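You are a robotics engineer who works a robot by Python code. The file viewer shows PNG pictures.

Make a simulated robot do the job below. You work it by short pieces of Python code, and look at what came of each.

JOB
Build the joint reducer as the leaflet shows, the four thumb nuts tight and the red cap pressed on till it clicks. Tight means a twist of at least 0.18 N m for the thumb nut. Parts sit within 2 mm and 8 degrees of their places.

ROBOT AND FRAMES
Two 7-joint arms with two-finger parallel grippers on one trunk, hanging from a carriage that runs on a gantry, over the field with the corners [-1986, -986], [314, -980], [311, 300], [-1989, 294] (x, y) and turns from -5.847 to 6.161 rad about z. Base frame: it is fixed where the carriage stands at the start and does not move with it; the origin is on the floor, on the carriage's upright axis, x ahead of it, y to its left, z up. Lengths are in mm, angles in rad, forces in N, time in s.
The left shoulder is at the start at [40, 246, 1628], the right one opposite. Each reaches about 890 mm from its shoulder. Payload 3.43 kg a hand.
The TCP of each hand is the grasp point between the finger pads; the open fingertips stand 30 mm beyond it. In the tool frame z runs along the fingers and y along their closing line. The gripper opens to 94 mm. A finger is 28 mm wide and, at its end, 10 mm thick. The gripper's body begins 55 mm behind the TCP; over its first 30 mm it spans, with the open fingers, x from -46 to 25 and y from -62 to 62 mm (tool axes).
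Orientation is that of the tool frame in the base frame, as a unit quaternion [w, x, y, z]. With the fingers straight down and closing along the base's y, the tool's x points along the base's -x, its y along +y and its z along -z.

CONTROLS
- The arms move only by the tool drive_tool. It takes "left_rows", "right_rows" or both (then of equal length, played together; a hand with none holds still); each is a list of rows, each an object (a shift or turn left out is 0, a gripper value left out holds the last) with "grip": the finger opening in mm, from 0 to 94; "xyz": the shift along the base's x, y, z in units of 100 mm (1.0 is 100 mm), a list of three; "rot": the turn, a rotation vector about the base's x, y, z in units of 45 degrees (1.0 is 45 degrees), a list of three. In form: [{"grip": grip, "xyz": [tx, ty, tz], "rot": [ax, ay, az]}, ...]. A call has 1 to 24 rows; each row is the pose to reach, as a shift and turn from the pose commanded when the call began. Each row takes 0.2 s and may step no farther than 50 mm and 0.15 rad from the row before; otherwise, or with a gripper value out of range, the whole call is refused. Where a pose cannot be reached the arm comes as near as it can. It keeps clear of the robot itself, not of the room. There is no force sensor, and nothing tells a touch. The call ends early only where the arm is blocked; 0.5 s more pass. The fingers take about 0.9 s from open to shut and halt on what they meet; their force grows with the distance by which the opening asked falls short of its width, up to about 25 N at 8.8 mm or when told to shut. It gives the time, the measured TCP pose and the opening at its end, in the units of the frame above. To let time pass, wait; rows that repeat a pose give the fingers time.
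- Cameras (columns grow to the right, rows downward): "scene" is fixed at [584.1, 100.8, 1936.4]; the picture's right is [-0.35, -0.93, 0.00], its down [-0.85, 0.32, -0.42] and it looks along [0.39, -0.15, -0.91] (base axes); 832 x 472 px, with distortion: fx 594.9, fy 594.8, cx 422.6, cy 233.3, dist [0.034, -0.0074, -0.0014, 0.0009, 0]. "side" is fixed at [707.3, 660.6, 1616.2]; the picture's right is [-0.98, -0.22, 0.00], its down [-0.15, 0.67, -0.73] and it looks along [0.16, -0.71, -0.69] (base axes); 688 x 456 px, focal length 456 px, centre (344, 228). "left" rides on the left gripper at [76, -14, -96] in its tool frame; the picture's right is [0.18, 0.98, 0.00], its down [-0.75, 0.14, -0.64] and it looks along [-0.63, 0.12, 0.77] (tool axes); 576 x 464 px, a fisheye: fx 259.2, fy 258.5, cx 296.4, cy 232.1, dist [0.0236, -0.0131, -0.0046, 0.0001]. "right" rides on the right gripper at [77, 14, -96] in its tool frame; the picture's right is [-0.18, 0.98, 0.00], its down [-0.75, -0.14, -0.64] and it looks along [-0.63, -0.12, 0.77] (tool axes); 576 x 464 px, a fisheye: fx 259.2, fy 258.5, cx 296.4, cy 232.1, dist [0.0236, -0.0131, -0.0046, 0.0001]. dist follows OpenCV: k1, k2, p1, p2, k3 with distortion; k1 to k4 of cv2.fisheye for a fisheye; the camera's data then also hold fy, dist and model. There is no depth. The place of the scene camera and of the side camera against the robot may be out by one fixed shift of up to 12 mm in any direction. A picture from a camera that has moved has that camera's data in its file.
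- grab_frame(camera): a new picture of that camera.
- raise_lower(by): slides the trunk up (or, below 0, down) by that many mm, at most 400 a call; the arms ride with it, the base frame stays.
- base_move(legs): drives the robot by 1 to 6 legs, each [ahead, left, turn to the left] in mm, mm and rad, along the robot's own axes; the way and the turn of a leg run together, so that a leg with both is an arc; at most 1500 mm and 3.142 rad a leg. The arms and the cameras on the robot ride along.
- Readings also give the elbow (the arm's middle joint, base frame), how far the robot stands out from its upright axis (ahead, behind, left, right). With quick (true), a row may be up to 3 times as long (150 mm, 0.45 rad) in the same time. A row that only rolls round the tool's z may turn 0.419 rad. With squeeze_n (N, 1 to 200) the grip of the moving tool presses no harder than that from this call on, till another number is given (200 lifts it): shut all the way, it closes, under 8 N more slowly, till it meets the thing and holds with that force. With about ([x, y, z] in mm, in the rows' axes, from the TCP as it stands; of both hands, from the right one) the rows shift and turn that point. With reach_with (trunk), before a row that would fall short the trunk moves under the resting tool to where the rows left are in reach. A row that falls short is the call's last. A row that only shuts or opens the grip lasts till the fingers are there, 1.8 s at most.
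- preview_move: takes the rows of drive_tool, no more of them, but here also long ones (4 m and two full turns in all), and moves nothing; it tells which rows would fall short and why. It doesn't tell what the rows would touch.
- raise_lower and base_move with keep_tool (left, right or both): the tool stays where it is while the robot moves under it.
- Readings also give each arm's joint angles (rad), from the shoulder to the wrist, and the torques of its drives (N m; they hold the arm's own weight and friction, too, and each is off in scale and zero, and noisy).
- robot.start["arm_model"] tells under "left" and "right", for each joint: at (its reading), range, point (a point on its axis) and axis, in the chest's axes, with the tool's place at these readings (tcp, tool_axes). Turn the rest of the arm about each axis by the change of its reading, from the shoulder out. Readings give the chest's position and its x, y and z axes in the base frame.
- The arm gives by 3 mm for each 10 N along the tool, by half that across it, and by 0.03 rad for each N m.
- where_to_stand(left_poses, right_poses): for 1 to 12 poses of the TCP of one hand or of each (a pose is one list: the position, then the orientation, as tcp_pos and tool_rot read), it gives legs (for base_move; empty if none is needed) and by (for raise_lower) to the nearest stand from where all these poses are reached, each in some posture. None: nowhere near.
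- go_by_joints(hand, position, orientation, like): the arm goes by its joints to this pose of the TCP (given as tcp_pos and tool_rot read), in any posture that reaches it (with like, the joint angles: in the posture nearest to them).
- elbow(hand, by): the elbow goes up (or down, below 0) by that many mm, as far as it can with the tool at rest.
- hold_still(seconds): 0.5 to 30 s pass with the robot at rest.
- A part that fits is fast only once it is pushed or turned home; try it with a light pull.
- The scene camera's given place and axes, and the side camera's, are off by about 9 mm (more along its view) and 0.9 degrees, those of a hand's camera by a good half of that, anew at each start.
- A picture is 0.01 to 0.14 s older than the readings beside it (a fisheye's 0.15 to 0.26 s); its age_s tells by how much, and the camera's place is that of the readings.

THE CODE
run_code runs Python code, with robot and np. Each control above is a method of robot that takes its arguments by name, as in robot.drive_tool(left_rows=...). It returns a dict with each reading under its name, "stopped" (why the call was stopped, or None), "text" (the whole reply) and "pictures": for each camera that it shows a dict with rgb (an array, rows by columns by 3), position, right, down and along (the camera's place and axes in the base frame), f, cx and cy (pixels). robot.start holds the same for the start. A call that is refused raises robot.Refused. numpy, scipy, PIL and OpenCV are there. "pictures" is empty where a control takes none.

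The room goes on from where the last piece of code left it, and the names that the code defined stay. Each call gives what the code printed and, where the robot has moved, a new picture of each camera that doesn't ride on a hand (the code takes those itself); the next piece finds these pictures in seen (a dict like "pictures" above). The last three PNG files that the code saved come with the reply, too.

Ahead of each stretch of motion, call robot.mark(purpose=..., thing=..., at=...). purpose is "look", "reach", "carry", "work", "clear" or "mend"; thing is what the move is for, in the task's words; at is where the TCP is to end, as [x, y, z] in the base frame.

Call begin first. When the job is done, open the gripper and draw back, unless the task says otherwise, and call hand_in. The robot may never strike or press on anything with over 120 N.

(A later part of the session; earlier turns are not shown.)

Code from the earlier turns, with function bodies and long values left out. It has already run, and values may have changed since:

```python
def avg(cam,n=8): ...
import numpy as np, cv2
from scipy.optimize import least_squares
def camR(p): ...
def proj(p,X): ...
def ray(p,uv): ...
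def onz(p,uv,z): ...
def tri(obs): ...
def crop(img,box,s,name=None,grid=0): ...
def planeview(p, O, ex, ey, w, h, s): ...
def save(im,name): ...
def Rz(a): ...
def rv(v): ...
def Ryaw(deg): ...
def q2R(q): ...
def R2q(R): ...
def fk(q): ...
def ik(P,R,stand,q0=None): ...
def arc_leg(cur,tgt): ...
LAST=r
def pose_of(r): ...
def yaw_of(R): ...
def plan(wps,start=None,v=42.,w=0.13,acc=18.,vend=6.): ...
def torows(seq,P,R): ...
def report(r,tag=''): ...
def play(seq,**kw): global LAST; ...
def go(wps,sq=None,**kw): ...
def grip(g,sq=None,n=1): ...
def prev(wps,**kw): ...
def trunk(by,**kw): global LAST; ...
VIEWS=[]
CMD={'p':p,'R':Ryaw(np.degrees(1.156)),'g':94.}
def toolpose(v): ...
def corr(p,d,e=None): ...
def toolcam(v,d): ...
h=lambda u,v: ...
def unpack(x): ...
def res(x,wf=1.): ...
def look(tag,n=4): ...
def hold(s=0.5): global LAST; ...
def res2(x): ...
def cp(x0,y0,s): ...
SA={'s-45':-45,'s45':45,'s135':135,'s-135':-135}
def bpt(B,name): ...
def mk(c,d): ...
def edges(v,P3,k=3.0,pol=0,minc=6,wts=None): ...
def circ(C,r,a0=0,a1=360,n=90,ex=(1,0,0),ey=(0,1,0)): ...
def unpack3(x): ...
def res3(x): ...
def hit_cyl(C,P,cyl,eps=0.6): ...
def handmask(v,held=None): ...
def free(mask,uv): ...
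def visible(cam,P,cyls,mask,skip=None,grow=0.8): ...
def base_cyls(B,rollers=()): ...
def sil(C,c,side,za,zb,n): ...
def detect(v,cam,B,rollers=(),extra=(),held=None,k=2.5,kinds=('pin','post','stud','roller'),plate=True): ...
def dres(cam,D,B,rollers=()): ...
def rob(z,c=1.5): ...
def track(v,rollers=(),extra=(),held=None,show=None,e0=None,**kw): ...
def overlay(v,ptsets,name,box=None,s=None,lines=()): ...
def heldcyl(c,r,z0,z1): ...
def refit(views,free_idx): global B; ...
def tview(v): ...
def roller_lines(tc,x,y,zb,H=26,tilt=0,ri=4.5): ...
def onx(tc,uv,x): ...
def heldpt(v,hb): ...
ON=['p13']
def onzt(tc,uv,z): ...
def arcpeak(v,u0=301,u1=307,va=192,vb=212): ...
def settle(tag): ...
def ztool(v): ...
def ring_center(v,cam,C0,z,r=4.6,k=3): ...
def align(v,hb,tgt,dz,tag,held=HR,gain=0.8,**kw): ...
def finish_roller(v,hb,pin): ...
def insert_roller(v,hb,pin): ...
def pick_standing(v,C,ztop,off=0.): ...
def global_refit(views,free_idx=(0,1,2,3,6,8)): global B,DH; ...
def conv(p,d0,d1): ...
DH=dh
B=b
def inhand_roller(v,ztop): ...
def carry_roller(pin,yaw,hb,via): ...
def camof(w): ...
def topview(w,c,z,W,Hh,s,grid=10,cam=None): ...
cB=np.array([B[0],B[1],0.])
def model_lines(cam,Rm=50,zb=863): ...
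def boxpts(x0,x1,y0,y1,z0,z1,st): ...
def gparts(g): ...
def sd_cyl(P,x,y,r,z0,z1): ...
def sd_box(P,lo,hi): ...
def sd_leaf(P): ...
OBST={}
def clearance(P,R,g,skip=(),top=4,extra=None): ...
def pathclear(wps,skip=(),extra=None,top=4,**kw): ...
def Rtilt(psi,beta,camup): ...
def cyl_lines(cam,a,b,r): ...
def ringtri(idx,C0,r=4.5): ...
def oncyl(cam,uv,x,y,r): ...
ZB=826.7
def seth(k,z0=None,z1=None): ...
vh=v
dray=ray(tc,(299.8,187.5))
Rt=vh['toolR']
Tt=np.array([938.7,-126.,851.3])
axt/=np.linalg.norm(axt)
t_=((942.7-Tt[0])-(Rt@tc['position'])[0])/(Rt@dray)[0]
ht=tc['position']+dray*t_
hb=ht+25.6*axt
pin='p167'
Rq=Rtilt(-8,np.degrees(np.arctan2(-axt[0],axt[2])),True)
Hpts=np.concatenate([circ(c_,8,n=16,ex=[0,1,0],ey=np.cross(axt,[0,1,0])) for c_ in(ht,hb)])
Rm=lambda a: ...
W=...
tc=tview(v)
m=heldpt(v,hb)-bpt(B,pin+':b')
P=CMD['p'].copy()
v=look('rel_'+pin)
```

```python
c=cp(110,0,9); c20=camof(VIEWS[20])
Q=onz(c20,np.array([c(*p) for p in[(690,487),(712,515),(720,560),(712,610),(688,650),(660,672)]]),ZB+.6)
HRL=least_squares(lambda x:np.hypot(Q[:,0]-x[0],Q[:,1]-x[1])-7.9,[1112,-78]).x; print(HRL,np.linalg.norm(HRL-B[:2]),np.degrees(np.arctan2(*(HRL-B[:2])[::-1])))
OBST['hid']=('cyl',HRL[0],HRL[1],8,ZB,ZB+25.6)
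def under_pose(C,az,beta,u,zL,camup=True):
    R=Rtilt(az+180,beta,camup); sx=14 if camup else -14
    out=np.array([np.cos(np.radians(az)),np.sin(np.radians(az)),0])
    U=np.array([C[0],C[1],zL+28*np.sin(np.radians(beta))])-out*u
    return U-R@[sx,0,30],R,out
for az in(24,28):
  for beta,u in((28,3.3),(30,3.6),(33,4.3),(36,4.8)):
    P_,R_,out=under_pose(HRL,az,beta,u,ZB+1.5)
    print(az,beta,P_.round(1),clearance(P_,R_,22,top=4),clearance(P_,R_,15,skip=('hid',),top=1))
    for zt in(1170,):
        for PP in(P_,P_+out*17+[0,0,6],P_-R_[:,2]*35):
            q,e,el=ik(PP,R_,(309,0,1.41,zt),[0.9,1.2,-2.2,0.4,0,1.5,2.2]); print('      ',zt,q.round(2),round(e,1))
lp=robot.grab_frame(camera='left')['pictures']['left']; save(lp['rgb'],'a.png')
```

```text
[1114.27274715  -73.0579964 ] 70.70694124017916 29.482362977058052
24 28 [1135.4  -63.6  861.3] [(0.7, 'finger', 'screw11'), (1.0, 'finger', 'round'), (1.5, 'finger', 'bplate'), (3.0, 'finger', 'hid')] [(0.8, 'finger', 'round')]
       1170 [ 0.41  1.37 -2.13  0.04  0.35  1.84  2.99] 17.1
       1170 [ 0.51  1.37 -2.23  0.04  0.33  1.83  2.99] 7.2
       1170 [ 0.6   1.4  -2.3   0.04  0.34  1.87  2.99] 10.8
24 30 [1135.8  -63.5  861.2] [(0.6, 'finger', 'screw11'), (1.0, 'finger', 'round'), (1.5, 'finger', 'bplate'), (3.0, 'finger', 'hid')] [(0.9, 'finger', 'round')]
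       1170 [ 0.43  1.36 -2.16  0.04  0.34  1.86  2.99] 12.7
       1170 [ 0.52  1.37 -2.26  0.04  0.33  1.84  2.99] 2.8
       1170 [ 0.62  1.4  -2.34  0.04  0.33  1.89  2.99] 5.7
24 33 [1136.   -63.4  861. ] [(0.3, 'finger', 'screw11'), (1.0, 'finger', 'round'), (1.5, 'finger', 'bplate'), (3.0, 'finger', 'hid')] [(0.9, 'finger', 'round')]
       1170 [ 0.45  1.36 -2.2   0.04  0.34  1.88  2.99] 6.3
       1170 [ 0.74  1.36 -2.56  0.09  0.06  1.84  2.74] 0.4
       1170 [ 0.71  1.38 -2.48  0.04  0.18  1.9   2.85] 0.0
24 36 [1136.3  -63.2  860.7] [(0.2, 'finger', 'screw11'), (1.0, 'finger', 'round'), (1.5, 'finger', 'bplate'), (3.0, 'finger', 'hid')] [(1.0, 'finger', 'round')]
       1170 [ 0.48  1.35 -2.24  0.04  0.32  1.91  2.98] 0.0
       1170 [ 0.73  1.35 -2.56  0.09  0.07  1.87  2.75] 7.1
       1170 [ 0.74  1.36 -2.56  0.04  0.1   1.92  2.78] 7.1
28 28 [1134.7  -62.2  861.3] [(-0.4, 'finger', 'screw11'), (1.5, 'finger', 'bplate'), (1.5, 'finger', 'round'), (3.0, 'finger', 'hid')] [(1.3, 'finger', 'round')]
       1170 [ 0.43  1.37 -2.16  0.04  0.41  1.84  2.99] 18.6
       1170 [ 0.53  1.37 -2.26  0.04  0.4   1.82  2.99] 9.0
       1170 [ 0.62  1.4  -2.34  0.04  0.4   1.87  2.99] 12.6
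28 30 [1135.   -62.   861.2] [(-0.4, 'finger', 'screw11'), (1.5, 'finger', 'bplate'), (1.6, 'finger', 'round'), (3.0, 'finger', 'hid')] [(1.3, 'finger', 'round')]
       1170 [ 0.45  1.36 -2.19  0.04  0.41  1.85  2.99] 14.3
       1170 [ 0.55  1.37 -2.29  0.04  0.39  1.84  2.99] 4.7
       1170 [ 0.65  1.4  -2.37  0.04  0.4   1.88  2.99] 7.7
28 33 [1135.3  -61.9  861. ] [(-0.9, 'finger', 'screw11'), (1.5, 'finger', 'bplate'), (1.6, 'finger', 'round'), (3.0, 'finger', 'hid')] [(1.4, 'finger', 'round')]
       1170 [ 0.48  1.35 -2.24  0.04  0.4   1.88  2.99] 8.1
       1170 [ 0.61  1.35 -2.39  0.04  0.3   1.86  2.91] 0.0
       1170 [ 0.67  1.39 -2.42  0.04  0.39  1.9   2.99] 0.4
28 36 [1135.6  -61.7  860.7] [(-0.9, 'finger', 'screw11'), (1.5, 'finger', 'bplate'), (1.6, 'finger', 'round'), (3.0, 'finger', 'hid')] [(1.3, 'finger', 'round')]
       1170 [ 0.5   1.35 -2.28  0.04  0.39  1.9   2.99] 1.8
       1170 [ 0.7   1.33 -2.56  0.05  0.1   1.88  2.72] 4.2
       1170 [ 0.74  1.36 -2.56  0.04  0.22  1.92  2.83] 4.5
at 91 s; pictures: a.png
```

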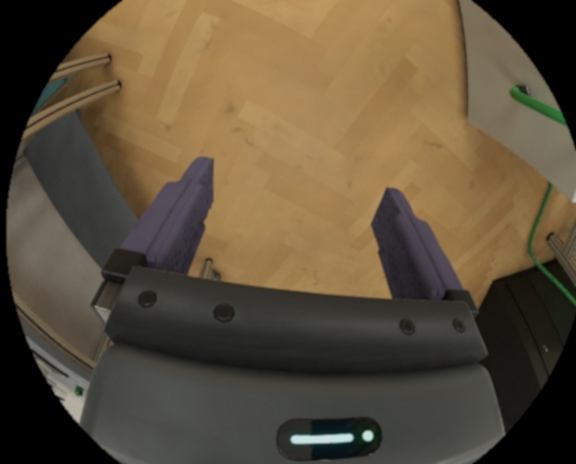

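```python
print('cabinet foot',onz(lp,[468,120],0).round(),onz(lp,[459,2],0).round(),onz(lp,[570,200],0).round(),LAST['left_tcp_pos'])
for az in(25,27):
  for beta,u in((28,3.3),(30,3.6),(33,4.3)):
    P_,R_,out=under_pose(HRL,az,beta,u,ZB+1.5,False)
    print(az,beta,P_.round(1),clearance(P_,R_,21,top=4),clearance(P_+out*17+[0,0,6],R_,21,skip=('hid','round','bplate','screw11','table'),top=2))
    for zt in(1170,1210):
        for PP in(P_,P_+out*17+[0,0,6],P_-R_[:,2]*35):
            q,e,el=ik(PP,R_,(309,0,1.41,zt),[0.2,1.6,-1.7,0.7,0,1.4,-0.3]); print('      ',zt,q.round(2),round(e,1))
```

```text
cabinet foot [-307.  913.    0.] [-301.  449.   -0.] [-1281.  1445.     0.] [311.0, 667.7, 786.6]
25 28 [1135.2  -63.3  861.3] [(0.7, 'finger', 'screw11'), (1.1, 'finger', 'round'), (1.5, 'finger', 'bplate'), (2.5, 'finger', 'hid')] [(9.7, 'cam', 'leaf'), (23.9, 'finger', 's45')]
       1170 [-0.87  1.84 -0.91  0.76  0.    1.43 -0.48] 0.0
       1170 [-1.07  1.8  -0.71  0.61  0.    1.52 -0.47] 0.0
       1170 [-0.86  1.84 -0.91  0.67  0.    1.52 -0.48] 0.0
       1210 [ 0.18  1.33 -1.88  0.04  0.75  1.76  0.22] 0.0
       1210 [-1.14  1.78 -0.64  0.66  0.08  1.4  -0.39] 10.5
       1210 [-1.14  1.78 -0.65  0.6   0.12  1.49 -0.36] 1.8
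25 30 [1135.6  -63.1  861.2] [(0.6, 'finger', 'screw11'), (1.1, 'finger', 'round'), (1.5, 'finger', 'bplate'), (2.5, 'finger', 'hid')] [(5.6, 'cam', 'leaf'), (23.7, 'finger', 's45')]
       1170 [-0.98  1.82 -0.81  0.7   0.    1.49 -0.48] 0.0
       1170 [-1.14  1.78 -0.66  0.56  0.14  1.56 -0.35] 2.6
       1170 [-1.02  1.81 -0.77  0.58  0.    1.59 -0.48] 0.0
       1210 [-1.14  1.79 -0.65  0.71  0.08  1.41 -0.4 ] 8.1
       1210 [-1.14  1.79 -0.64  0.67  0.09  1.42 -0.38] 15.6
       1210 [-1.14  1.78 -0.65  0.6   0.13  1.5  -0.35] 7.7
25 33 [1135.8  -63.   861. ] [(0.5, 'finger', 'screw11'), (1.2, 'finger', 'round'), (1.5, 'finger', 'bplate'), (2.5, 'finger', 'hid')] [(-0.1, 'cam', 'leaf'), (23.2, 'finger', 's45')]
       1170 [-1.14  1.78 -0.68  0.61  0.16  1.57 -0.33] 1.5
       1170 [-1.14  1.79 -0.67  0.57  0.15  1.58 -0.33] 9.9
       1170 [-1.14  1.78 -0.67  0.5   0.15  1.66 -0.34] 4.7
       1210 [-1.14  1.8  -0.67  0.71  0.1   1.43 -0.38] 15.7
       1210 [-1.14  1.8  -0.66  0.67  0.1   1.44 -0.37] 23.1
       1210 [-1.14  1.79 -0.67  0.61  0.14  1.52 -0.34] 16.4
27 28 [1134.9  -62.6  861.3] [(0.3, 'finger', 'screw11'), (1.4, 'finger', 'round'), (1.5, 'finger', 'bplate'), (2.5, 'finger', 'hid')] [(10.9, 'cam', 'leaf'), (23.3, 'finger', 's45')]
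       1170 [-0.87  1.85 -0.91  0.78  0.    1.41 -0.51] 0.0
       1170 [-1.05  1.82 -0.74  0.63  0.    1.5  -0.5 ] 0.0
       1170 [-0.86  1.86 -0.92  0.69  0.    1.5  -0.51] 0.0
       1210 [-1.14  1.8  -0.66  0.72  0.06  1.38 -0.44] 2.6
       1210 [-1.14  1.8  -0.65  0.68  0.08  1.39 -0.42] 9.9
       1210 [-1.14  1.79 -0.66  0.61  0.12  1.48 -0.39] 1.1
27 30 [1135.2  -62.4  861.2] [(0.0, 'finger', 'screw11'), (1.4, 'finger', 'round'), (1.5, 'finger', 'bplate'), (2.5, 'finger', 'hid')] [(6.8, 'cam', 'leaf'), (23.2, 'finger', 's45')]
       1170 [-0.98  1.84 -0.82  0.72  0.    1.47 -0.5 ] 0.0
       1170 [-1.14  1.79 -0.67  0.58  0.14  1.55 -0.37] 1.7
       1170 [-1.    1.83 -0.8   0.61  0.    1.57 -0.5 ] 0.0
       1210 [-1.14  1.8  -0.67  0.72  0.07  1.39 -0.43] 7.7
       1210 [-1.14  1.8  -0.66  0.68  0.08  1.4  -0.42] 15.1
       1210 [-1.14  1.8  -0.67  0.62  0.13  1.49 -0.38] 7.0
27 33 [1135.5  -62.3  861. ] [(-0.2, 'finger', 'screw11'), (1.5, 'finger', 'bplate'), (1.5, 'finger', 'round'), (2.5, 'finger', 'hid')] [(1.1, 'cam', 'leaf'), (22.7, 'finger', 's45')]
       1170 [-1.14  1.8  -0.7   0.62  0.17  1.56 -0.36] 0.9
       1170 [-1.14  1.8  -0.68  0.59  0.16  1.57 -0.36] 9.1
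       1170 [-1.14  1.79 -0.68  0.52  0.16  1.65 -0.36] 3.7
       1210 [-1.14  1.81 -0.68  0.73  0.09  1.41 -0.42] 15.4
       1210 [-1.14  1.81 -0.67  0.69  0.1   1.42 -0.4 ] 22.6
       1210 [-1.14  1.81 -0.68  0.63  0.14  1.51 -0.37] 15.6
at 91 s; pictures: none, as the robot has not moved
```

```python
S1=(310.,147.,1.157,1294.); S2=(309.,30.,1.257,1150.)
def equiv(P,R,S1=S1,S2=S2):
    M=Rz(S1[2]-S2[2]); return np.array([S1[0],S1[1],S1[3]])+M@(P-[S2[0],S2[1],S2[3]]),M@R
Ph,Rh,out=under_pose(HRL,26,30,3.6,ZB+1.5,False)
Pph=Ph-Rh[:,2]*30
Pe1=Ph+out*4+[0,0,3]; Pe2=Ph+[6,24,7.5]
def E_(P,R=None,**k):
    p,r=equiv(P,Rh if R is None else R); return dict(p=p,R=r,**k)
W=[dict(p=CMD['p']+[-14,2,45],r=15,v=30),dict(p=[1040,-60,1010],R=Ryaw(178),g=21,r=40),E_(Pph)]
print(W[-1]['p']); prev(W,w=.145); prev(W+[E_(Ph,r=0)],w=.145); prev(W+[E_(Ph,r=0),E_(Pe1,r=0),E_(Pe2,r=0)],w=.145)
print(pathclear(W,skip=('p167',),w=.145))
HP=np.concatenate([circ([HRL[0],HRL[1],z],8,n=24) for z in(ZB,ZB+25.6)]); HP=(HP-Ph)@Rh
print('in',pathclear([dict(p=Ph,v=4)],start=(Pph,Rh,21),top=6))
print('out',pathclear([dict(p=Pe1,v=2,r=2),dict(p=Pe2,v=2,r=0),dict(p=Pe2+[0,0,140])],start=(Ph,Rh,15),skip=('hid','bplate'),extra=HP,top=8))
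for PP in(Pph,Ph,Pe2):
    q,e,el=ik(PP,Rh,S2,[0.0,1.6,-1.7,0.7,0,1.4,-0.3]); print(q.round(2),round(e,1),el.round())
```

```text
[1137.09956746  -22.58944701 1031.16152423]
13 rows: every row is in reach
14 rows: every row is in reach
15 rows: every row is in reach
[(8.0, 0, 'finger', 'round'), (9.2, 0, 'finger', 's135'), (12.2, 0, 'finger', 's135stud'), (14.7, 0, 'finger', 'p-141')]
in [(0.4, 7, 'finger', 'screw11'), (1.2, 3, 'finger', 'round'), (1.5, 7, 'finger', 'bplate'), (2.5, 5, 'finger', 'hid'), (7.9, 7, 'finger', 'table'), (10.8, 7, 'finger', 's45')]
out [(1.9, 0, 'finger', 'round'), (2.8, 9, 'held', 'screw11'), (3.6, 14, 'held', 'round'), (3.8, 0, 'finger', 'screw11'), (7.3, 14, 'held', 's45'), (7.6, 0, 'held', 'table'), (9.1, 0, 'finger', 'table'), (10.3, 15, 'held', 's45stud')]
[-1.14  1.98 -0.64  0.62  0.01  1.6  -0.48] 0.0 [ 894.    7. 1176.]
[-1.12  1.99 -0.66  0.72  0.    1.5  -0.49] 0.0 [ 894.    8. 1180.]
[-1.14  2.   -0.63  0.68  0.15  1.54 -0.32] 1.0 [ 894.   12. 1179.]
at 91 s; pictures: scene, side
```

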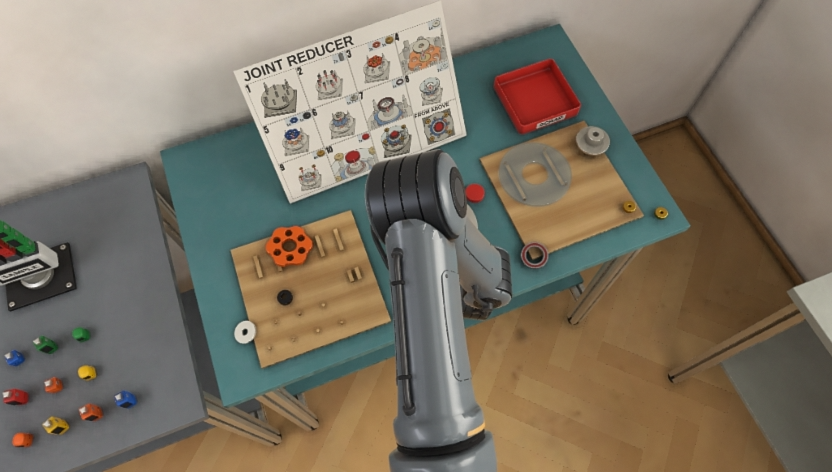

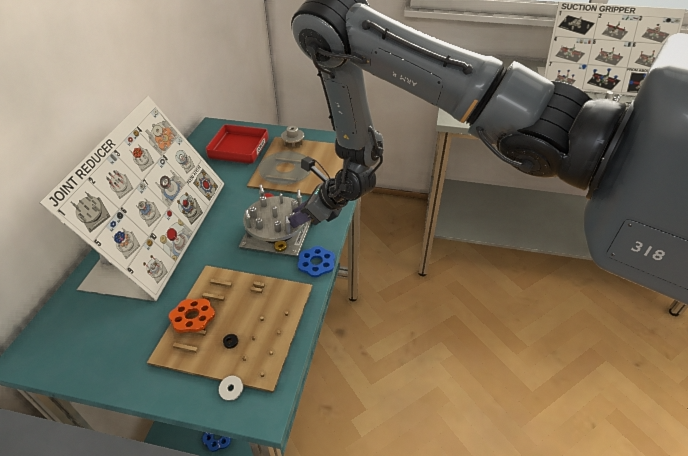

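```python
robot.mark(purpose='reach',thing='roller',at=Ph.tolist())
W[-1]=E_(Pph+[0,0,22]); prev(W,w=.145); go(W,w=.145)
def stand(r=None):
    r=r or LAST; A=np.array(r['chest axes']); c=r['chest position']; x,y,hh=r['robot x, y, heading']
    return ((c[0]+x)/2,(c[1]+y)/2,np.arctan2(A[0][1],A[0][0]),c[2])
def base_to(x,y,hd,**kw):
    global LAST
    s0=stand(); e0=(look('pre_base',1)['tcp']+LAST['right_tcp_pos'])/2-CMD['p']
    r=robot.base_move(legs=[arc_leg(s0[:3],(x,y,hd))],**kw); LAST=r; s1=stand()
    if not kw:
        M=Rz(s1[2]-s0[2]); CMD['R']=M@CMD['R']; CMD['p']=np.array(r['right_tcp_pos'])
        CMD['p']=(look('post_base',1)['tcp']+r['right_tcp_pos'])/2-M@e0*0.6
    report(r,'base'); print('stand',np.round(s0,3),np.round(s1,3)); return r
base_to(309,30,1.257); print(CMD['p'],Pph,yaw_of(CMD['R']),yaw_of(Rh))
print(pathclear([dict(p=CMD['p']-[0,0,144])]))
```

```text
13 rows: every row is in reach
[13 rows] t 94.0 tcp [1139.5  -24.2 1054.6] err [ 2.4 -1.6  1.4] rerr [-0.001 -0.002 -0.002] gap 20.7 q [-1.04  1.95 -0.74  0.58  0.39  1.64 -0.14] tq [6.73, 13.14, -1.39, -8.39, 0.1, 0.6, 0.07] chest 1294.5 
look pre_base 40 n 1 of 2 tcp [1139.15  -23.62 1053.75] err [ 2.05 -1.03  0.59] [-0.0013  0.0009 -0.0029]
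look post_base 41 n 1 of 2 tcp [1149.59  -59.44 1054.66] err [-1.31  1.86  0.46] [ 0.0005 -0.0004 -0.0031]
base t 95.7 tcp [1150.9  -61.3 1054.2] err [ 2.1 -1.6  0.4] rerr [-0.002 -0.001 -0.002] gap 20.7 q [-1.04  1.95 -0.74  0.58  0.39  1.64 -0.14] tq [7.22, 13.19, -1.47, -8.2, 0.15, 0.52, 0.1] chest 1296.1 
stand [ 310.1    147.9      1.156 1294.5  ] [ 310.5     28.       1.254 1296.1  ]
[1148.83744928  -59.70950246 1053.81927886] [1148.89820865  -56.17003044  887.16152423] -154.13052814000207 -154.0
[(9.2, 3, 'finger', 's45'), (12.2, 3, 'finger', 's45stud'), (16.8, 4, 'finger', 'round'), (21.7, 4, 'finger', 'p13')]
at 96 s; pictures: scene, side
```

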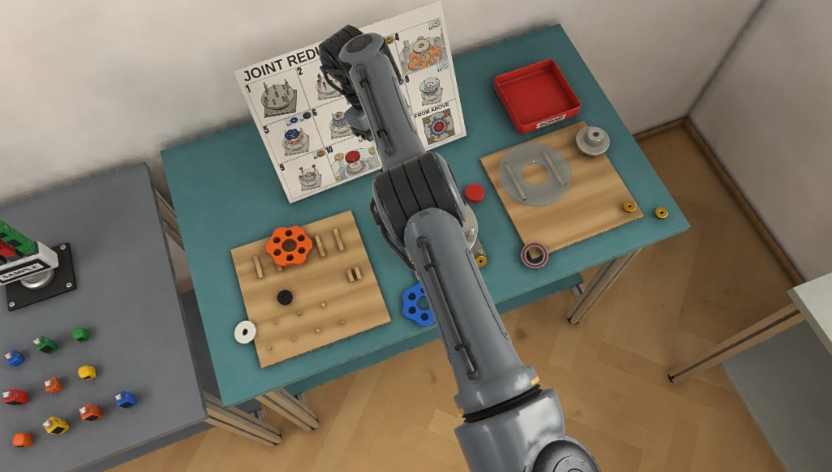

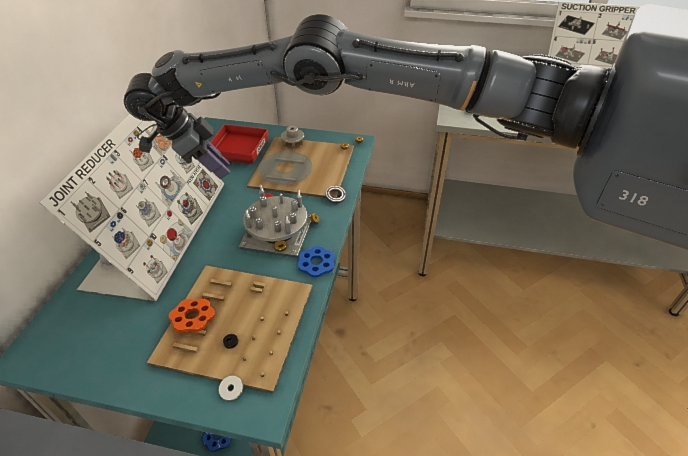

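```python
trunk(-144)
v=settle('pre_hid'); crop(v['rgb'],(0,0,576,464),2,'a.png')
def model_lines(cam):
    L=[circ(cB+[0,0,B[3]],78,0,360.01),circ(cB+[0,0,863.3],78,0,360.01),circ(cB+[0,0,ZB],46.7,0,360.01)]
    sq=np.array([[1,1],[1,-1],[-1,-1],[-1,1],[1,1]])*75.; L.append(np.concatenate([np.linspace(np.r_[B[:2]+sq[i],ZB],np.r_[B[:2]+sq[i+1],ZB],12) for i in range(4)]))
    return [proj(cam,l) for l in L]
cam=corr(v,DH)
overlay(v,[],'b.png',(170,70,430,290),5,lines=model_lines(cam)+cyl_lines(cam,np.r_[HRL,ZB],np.r_[HRL,ZB+25.6],8));
```

```text
trunk t 98.0 tcp [1151.5  -60.8  910.2] err [ 2.7 -1.1  0.4] rerr [-0.002 -0.001 -0.002] gap 20.7 q [-1.04  1.95 -0.74  0.58  0.39  1.64 -0.14] tq [6.97, 12.54, -1.51, -7.67, 0.1, 0.48, 0.08] chest 1150.9 
look pre_hid 42 n 4 of 5 tcp [1151.66  -60.86  910.74] err [ 2.82 -1.16  0.92] [-0.0007  0.0009 -0.0025]
at 99 s; pictures: scene, side, a.png, b.png
```

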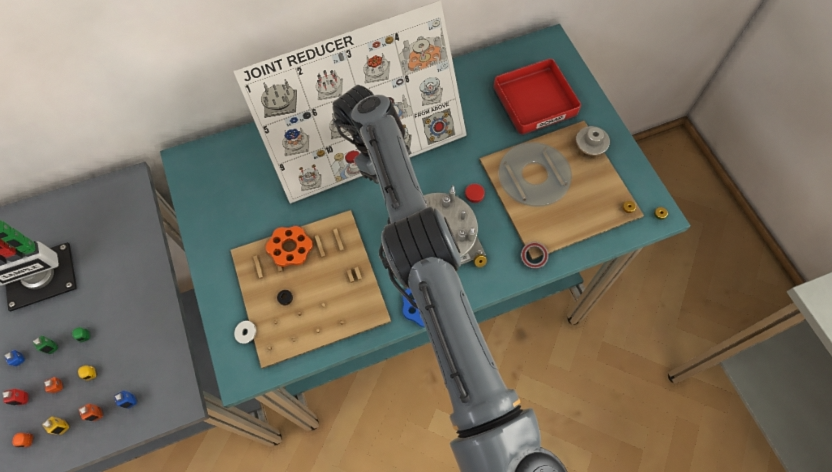

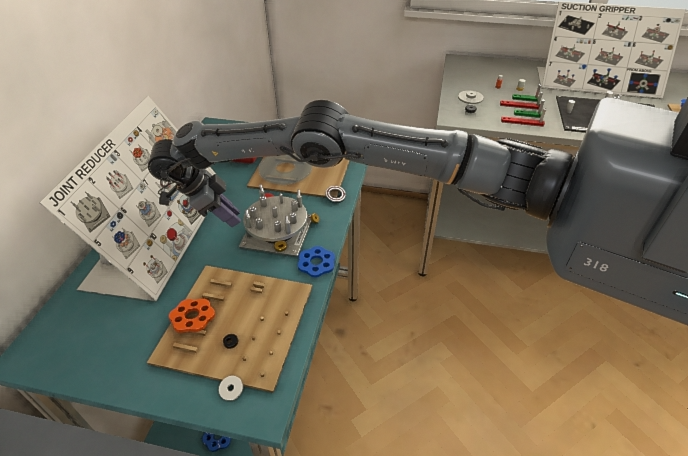

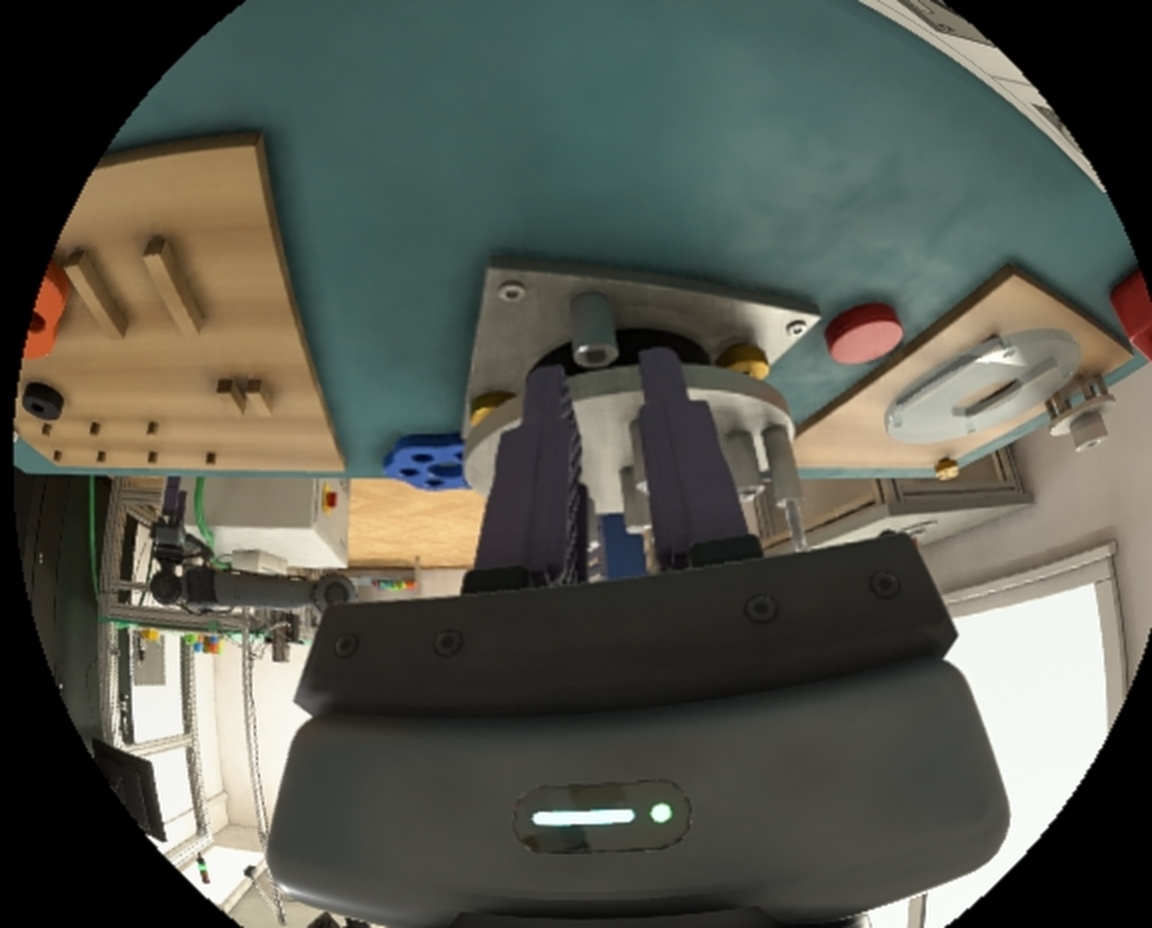

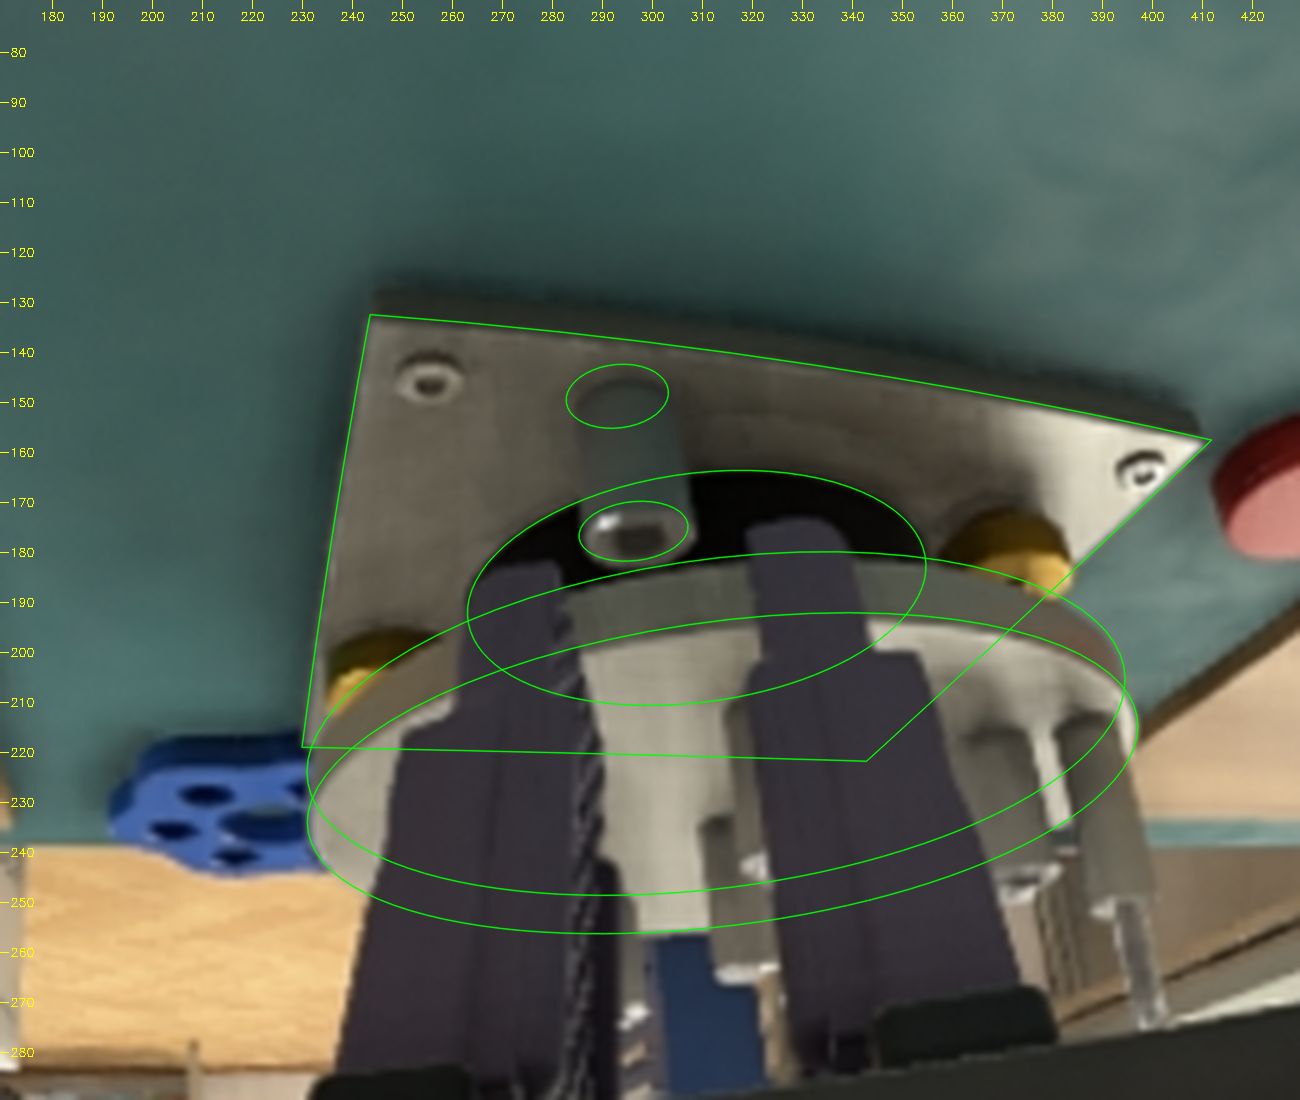

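```python
src7=r'''
def seg(a,b,n): return np.linspace(np.array(a,float),np.array(b,float),n)
def curve_fit(v,curves_fn,x0,cam_fn,prior_fn,ks=(3,2,1.5),sig=.3,minc=5,show=None,box=None,wgt=.6):
    """curves_fn(x)-> list of (N,3) arrays; with .vis(x,cam) giving masks"""
    x=np.array(x0,float)
    for k in ks:
        cam=cam_fn(x); Cs=curves_fn(x); U=[];N=[];M=[]
        for c in Cs:
            P,okv=c[0],c[1]; opt=c[2] if len(c)>2 else {}
            uv,ok,st=edges(cam,P,k=k,minc=opt.get('minc',minc),wts=opt.get('wts'),pol=opt.get('pol',0)); ok&=okv(cam,P) if callable(okv) else okv
            p=proj(cam,P); t=np.gradient(p,axis=0); n=np.stack([t[:,1],-t[:,0]],1); n/=np.linalg.norm(n,axis=1)[:,None]+1e-9
            U.append(uv);N.append(n);M.append(ok)
        U=np.concatenate(U);N=np.concatenate(N);Mk=np.concatenate(M)
        def rr(x): return ((proj(cam_fn(x),np.concatenate([c[0] for c in curves_fn(x)]))-U)*N).sum(1)[Mk]
        s=least_squares(lambda x:np.r_[prior_fn(x),rob(rr(x)/(sig if k<3 else 2.5*sig))*wgt],x,x_scale='jac',diff_step=None); x=s.x
    r=rr(x); curve_fit.r=r; curve_fit.sig=np.sqrt(np.diag(np.linalg.pinv(s.jac.T@s.jac))); curve_fit.per=[np.round(np.median(a),2) if len(a) else None for a in np.split(r,np.cumsum([m.sum() for m in M])[:-1])]
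    print('  fit n',len(r),'med',np.median(np.abs(r)).round(2),'per',[None if a is None else float(a) for a in curve_fit.per])
    if show: overlay(v,[U[Mk]],show,box,lines=[proj(cam_fn(x),c[0]) for c in curves_fn(x)])
    return x
def occl(v,cyls,held=None):
    mask=handmask(v,held)
    def f(cam,P):
        ok=free(mask,proj(cam,P))
        for c in cyls: ok&=~hit_cyl(cam['position'],P,c,eps=2.5)
        return ok
    return f
def scene_cyls(skip=()):
    return [(o[1],o[2],o[3]+(0 if k in('round','motor') else 1),o[4],o[5]+(0 if k in('round','motor') else 1)) for k,o in OBST.items() if o[0]=='cyl' and k not in skip]
def track_low(v,held=None,show=None,skip=()):
    C=corr(v,DH)['position']; az=np.degrees(np.arctan2(C[1]-B[1],C[0]-B[0])); vis=occl(v,scene_cyls(skip),held); cB=np.array([B[0],B[1],0.])
    cs=[(circ(cB+[0,0,B[3]],78,az-179,az+179,100),vis),(circ(cB+[0,0,863.4],78,az-55,az+55,40),vis),(circ(cB+[0,0,ZB],46.7,az-70,az+70,40),vis)]
    sq=np.array([[1,1],[1,-1],[-1,-1],[-1,1],[1,1]])*75.
    for i in range(4): cs.append((seg(np.r_[B[:2]+sq[i],ZB],np.r_[B[:2]+sq[i+1],ZB],32)[1:-1],vis))
    for k in SA:
        p=bpt(B,k+':b')
        for sdn in(-1,1):
            cs.append((sil(C,(p[0],p[1],6),sdn,B[3]+2,B[3]+31,8),occl(v,scene_cyls(tuple(skip)+(k,)),held)))
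    e=curve_fit(v,lambda x:cs,np.zeros(6),lambda e:corr(v,DH,e),lambda e:e/[.9,.9,.9,.002,.002,.002],show=show)
    v['e']=e; t,R=toolpose(v); v['T']=t+e[:3]; v['TR']=rv(e[3:])@R
    print('track_low',v['tag'],'e',e[:3].round(2),e[3:].round(4),'sig',curve_fit.sig[:3].round(2),'tool',v['T'].round(2),'vs cmd',(v['T']-v['cmd'][0]).round(2)); return corr(v,DH,e)
'''
open('cf.py','w').write(src7); exec(src7)
vH=v; cam=track_low(v,show='a.png')
overlay(v,[],'b.png',(270,130,330,195),16,lines=cyl_lines(cam,np.r_[HRL,ZB+.7],np.r_[HRL,ZB+25],8)+[proj(cam,circ(np.r_[HRL,ZB+25],4.5,0,360.1,30))])
crop(v['rgb'],(345,155,405,205),16,'c.png',grid=10);
```

```text
fit n 109 med 0.22 per [-0.09, -0.27, None, -0.07, 0.76, None, 0.01, 0.02, None, None, None, None, None, None, None]
track_low pre_hid e [ 0.73  0.01 -0.44] [-0.0006  0.0007  0.0002] sig [0.21 0.2  0.23] tool [1152.38  -60.86  910.29] vs cmd [ 3.54 -1.15  0.47]
at 99 s; pictures: a.png, b.png, c.png
```

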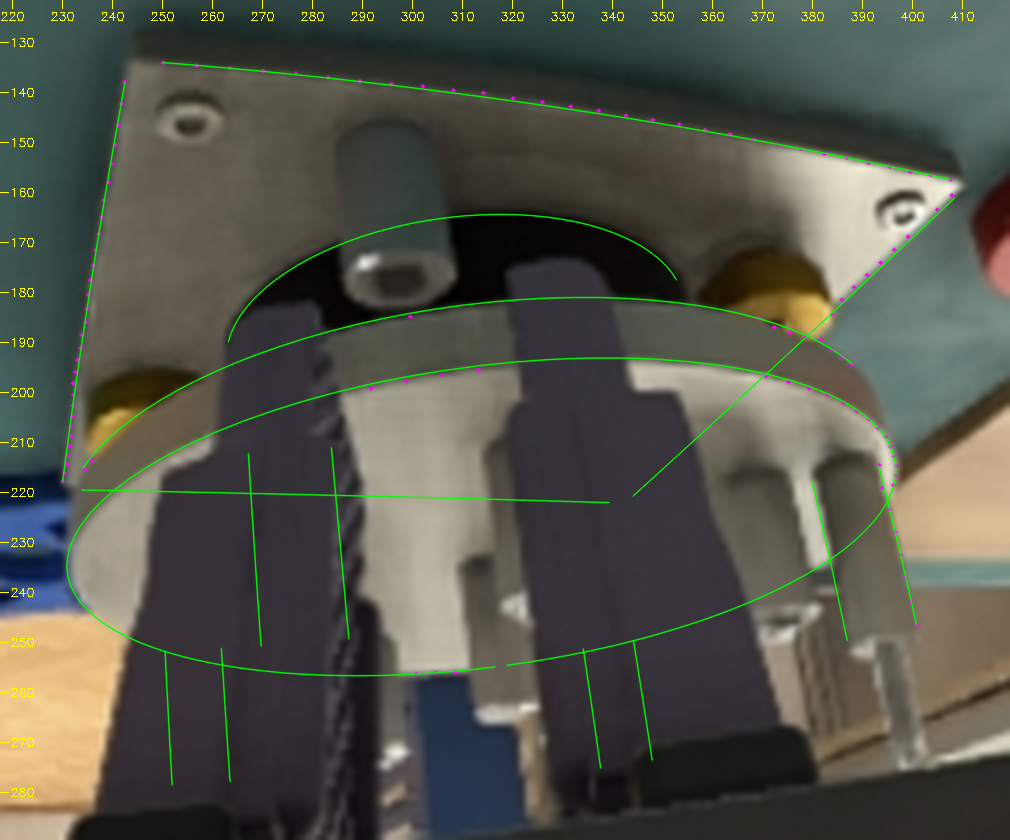

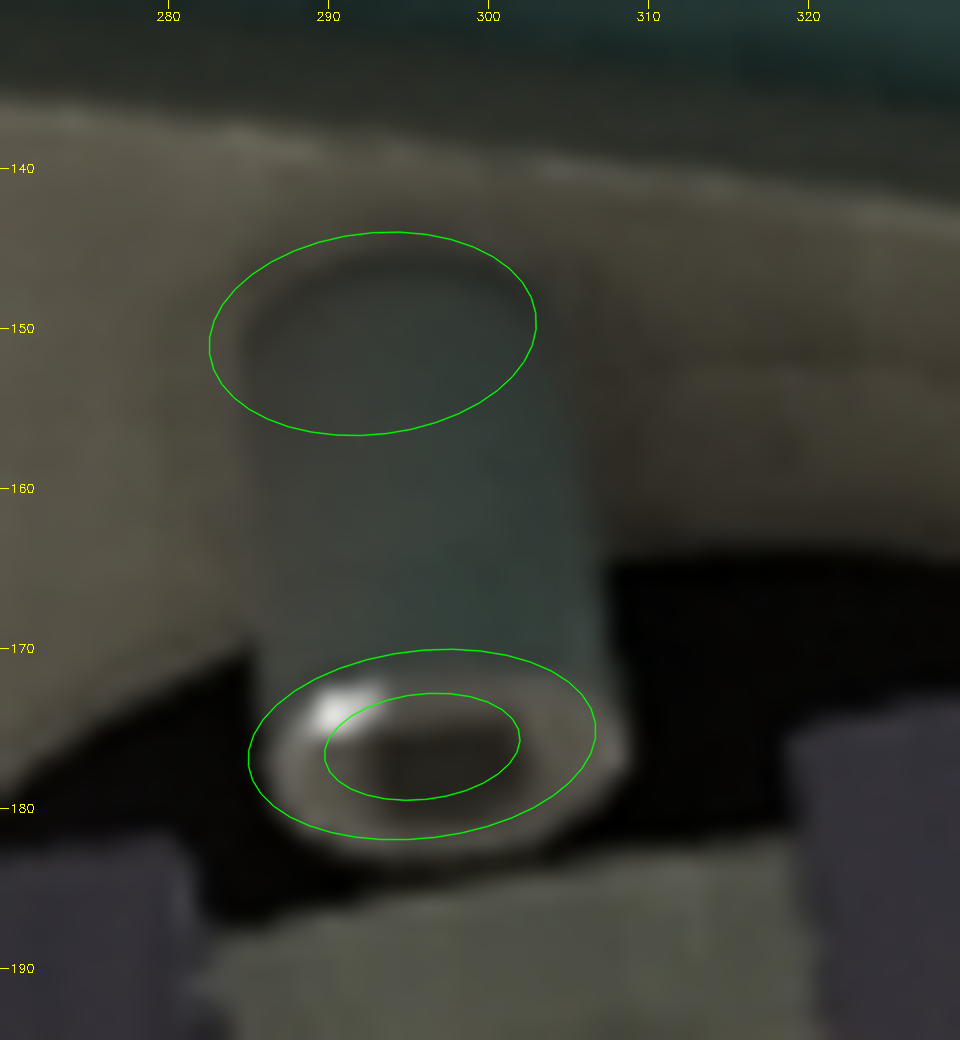

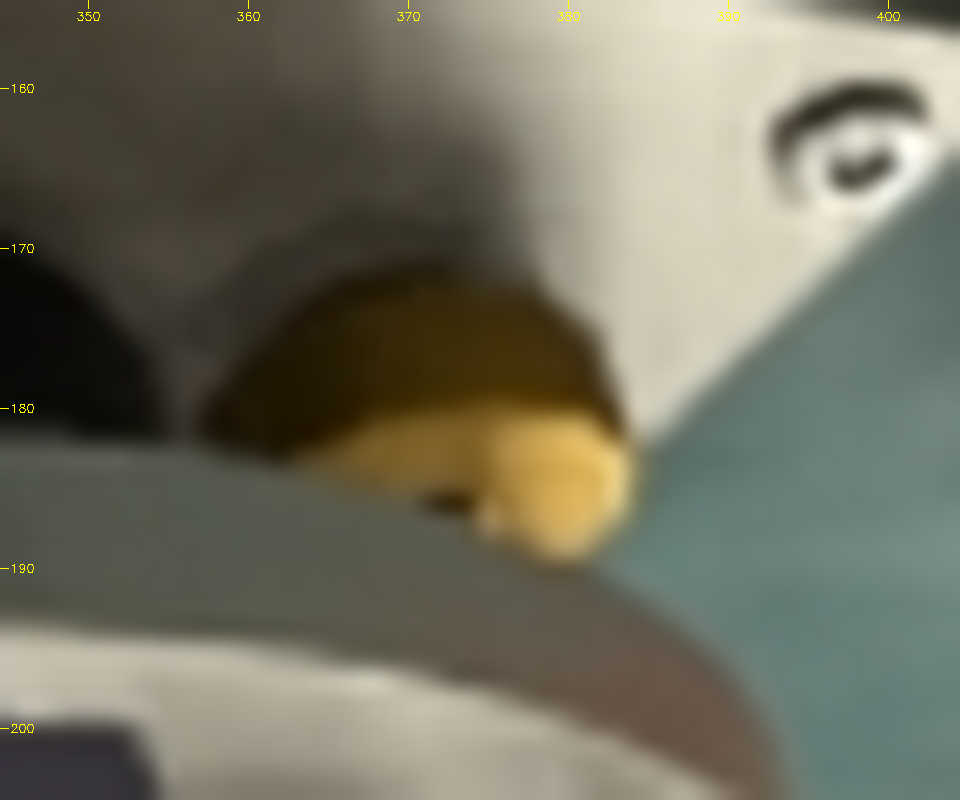

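```python
HR_=onz(cam,(297.2,177.6),ZB+25.4); print(HR_,np.linalg.norm(HR_[:2]-B[:2])); 
HRL=(HR_[:2]*2+HRL)/3; OBST['hid']=('cyl',HRL[0],HRL[1],8,ZB,ZB+25.6)
Ph,Rh,out=under_pose(HRL,26.5,30,2.9,ZB+1.5,False); print(Ph,clearance(Ph,Rh,21))
off=(v['T']-CMD['p'])*0.8
W=[dict(p=Ph-Rh[:,2]*32+out*2-off,R=Rh,r=8,v=14),dict(p=Ph-Rh[:,2]*9+out*1-off,v=10)]; prev(W); go(W,vend=3)
v=settle('near_hid'); cam=track_low(v,show='a.png'); print('to go',Ph-v['T'],Rh.T@(Ph-v['T']),clearance(v['T'],v['TR'],21))
overlay(v,[],'b.png',(255,140,355,235),11,lines=cyl_lines(cam,np.r_[HRL,ZB+.7],np.r_[HRL,ZB+25],8));
```

```text
[1113.20540063  -74.3389277   852.1       ] 69.14990583038784
[1135.24039107  -63.10309608  861.18076211] [(0.6, 'finger', 'screw11'), (1.1, 'finger', 'round'), (1.5, 'finger', 'bplate'), (2.5, 'finger', 'hid')]
4 rows: every row is in reach
[5 rows] t 100.6 tcp [1137.4  -60.9  867.1] err [ 0.1 -1.2 -1.5] rerr [-0.002 -0.    -0.002] gap 20.7 q [-1.13  1.96 -0.68  0.66  0.4   1.54 -0.14] tq [7.73, 11.47, -2.24, -7.18, 0.23, 0.45, 0.12] chest 1150.9 
look near_hid 43 n 4 of 5 tcp [1139.34  -60.77  869.13] err [ 2.01 -1.03  0.54] [-0.0027  0.0001 -0.0042]
  fit n 58 med 0.29 per [0.02, -0.39, None, -0.04, 0.38, None, 0.43, 0.04, None, None, None, None, None, None, None]
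track_low near_hid e [ 1.42  0.37 -0.58] [-0.0008  0.0005  0.001 ] sig [0.31 0.22 0.2 ] tool [1140.76  -60.4   868.56] vs cmd [ 3.43 -0.67 -0.04]
to go [-5.51894408 -2.70213914 -7.37625434] [-1.63340951 -0.04430361  9.46041428] [(2.6, 'finger', 'round'), (3.0, 'finger', 'hid'), (8.2, 'finger', 'screw11'), (8.9, 'finger', 'bplate')]
at 101 s; pictures: scene, side, a.png, b.png
```

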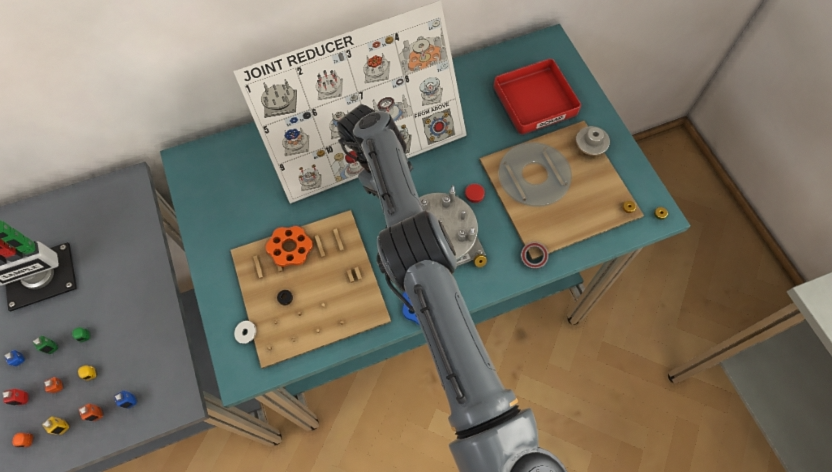

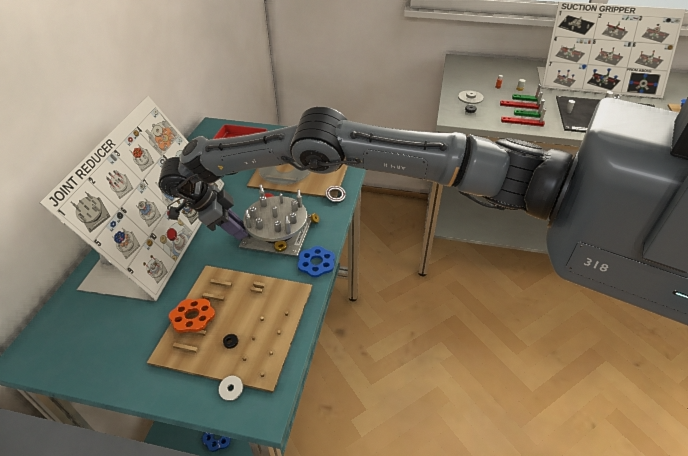

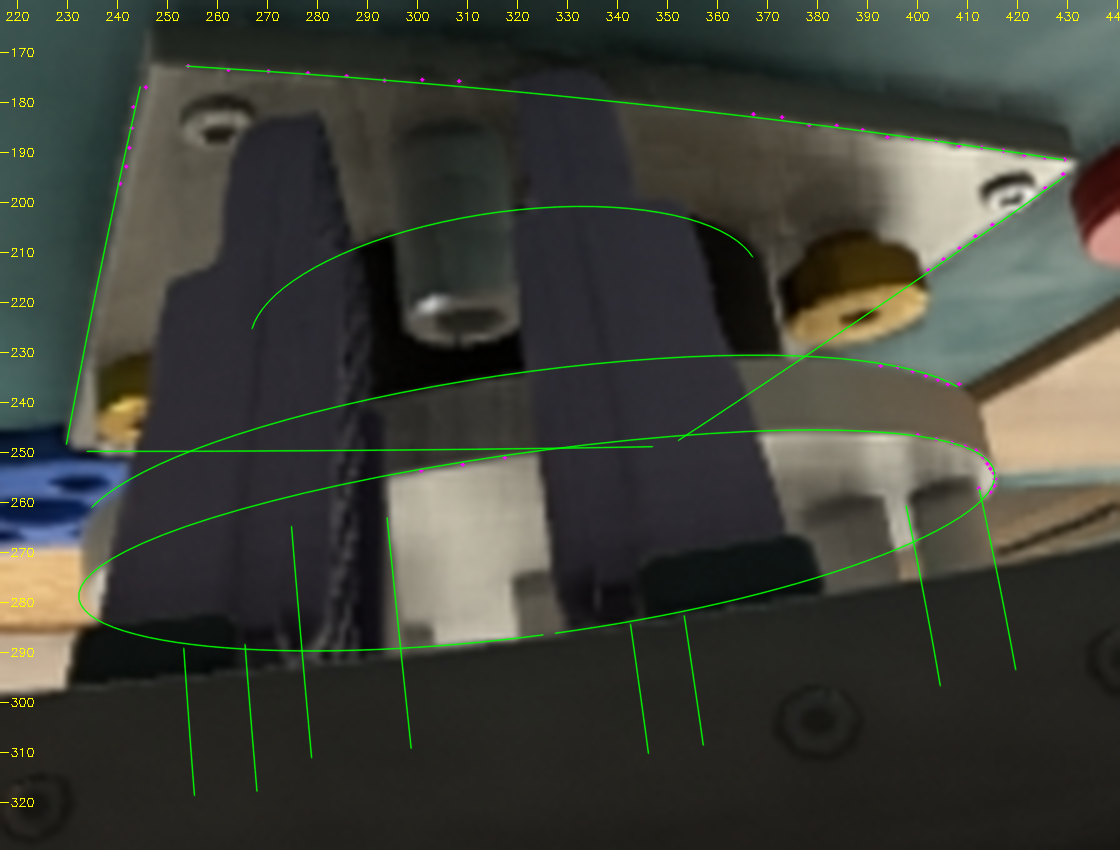

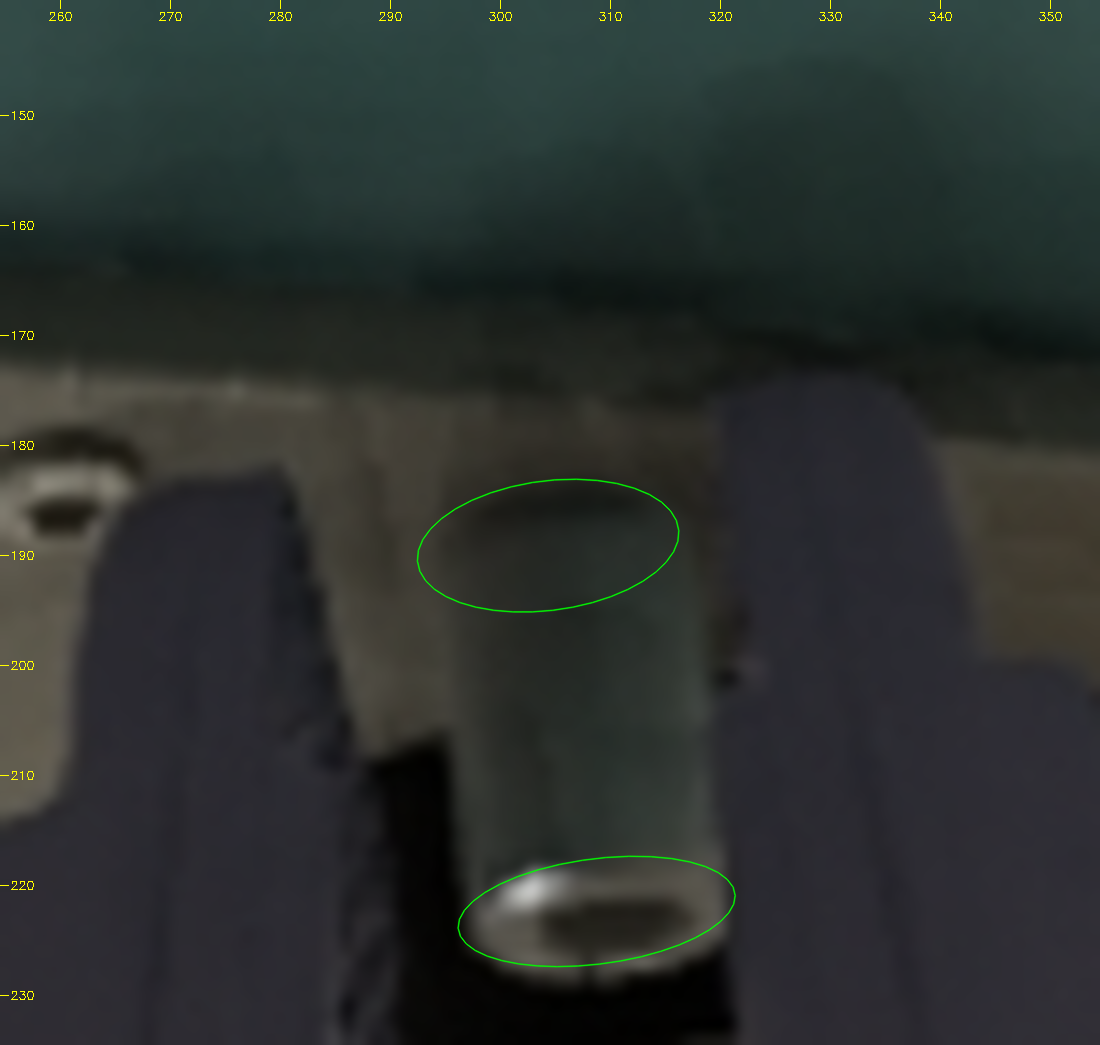

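```python
go([dict(p=CMD['p']+Rh@[-1.7,0.5,9.3],v=5)],vend=3)
v=settle('at_hid'); cam=track_low(v); print('to go',Rh.T@(Ph-v['T']),clearance(v['T'],v['TR'],21),clearance(v['T'],v['TR'],15,skip=('hid',),top=2))
print('U past axis',(np.r_[HRL,0]-(v['T']+v['TR']@[-14,0,30]))@out)
overlay(v,[],'b.png',(255,140,355,245),10,lines=cyl_lines(cam,np.r_[HRL,ZB+.7],np.r_[HRL,ZB+25],8));
```

```text
[2 rows] t 101.7 tcp [1134.5  -63.4  860.2] err [ 2.4 -0.5 -1.2] rerr [-0.001 -0.    -0.005] gap 20.7 q [-1.12  1.96 -0.71  0.7   0.41  1.5  -0.13] tq [7.35, 11.11, -1.74, -7.33, 0.18, 0.51, 0.1] chest 1150.9 
look at_hid 44 n 4 of 5 tcp [1134.76  -63.55  861.86] err [ 2.69 -0.64  0.46] [-0.0032  0.0002 -0.0036]
  fit n 55 med 0.32 per [-0.32, -0.46, None, -0.07, 0.35, None, 0.23, None, None, None, None, None, None, None, None]
track_low at_hid e [ 1.46  0.65 -0.33] [-0.0004  0.0011  0.0012] sig [0.36 0.15 0.24] tool [1136.21  -62.9   861.53] vs cmd [4.14 0.01 0.13]
to go [-0.65873033 -0.25563716  0.78020527] [(1.1, 'finger', 'screw11'), (1.8, 'finger', 'bplate'), (1.8, 'finger', 'round'), (2.3, 'finger', 'hid')] [(1.6, 'finger', 'round'), (1.8, 'finger', 'bplate')]
U past axis 1.991521710912555
at 102 s; pictures: scene, side, b.png
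```

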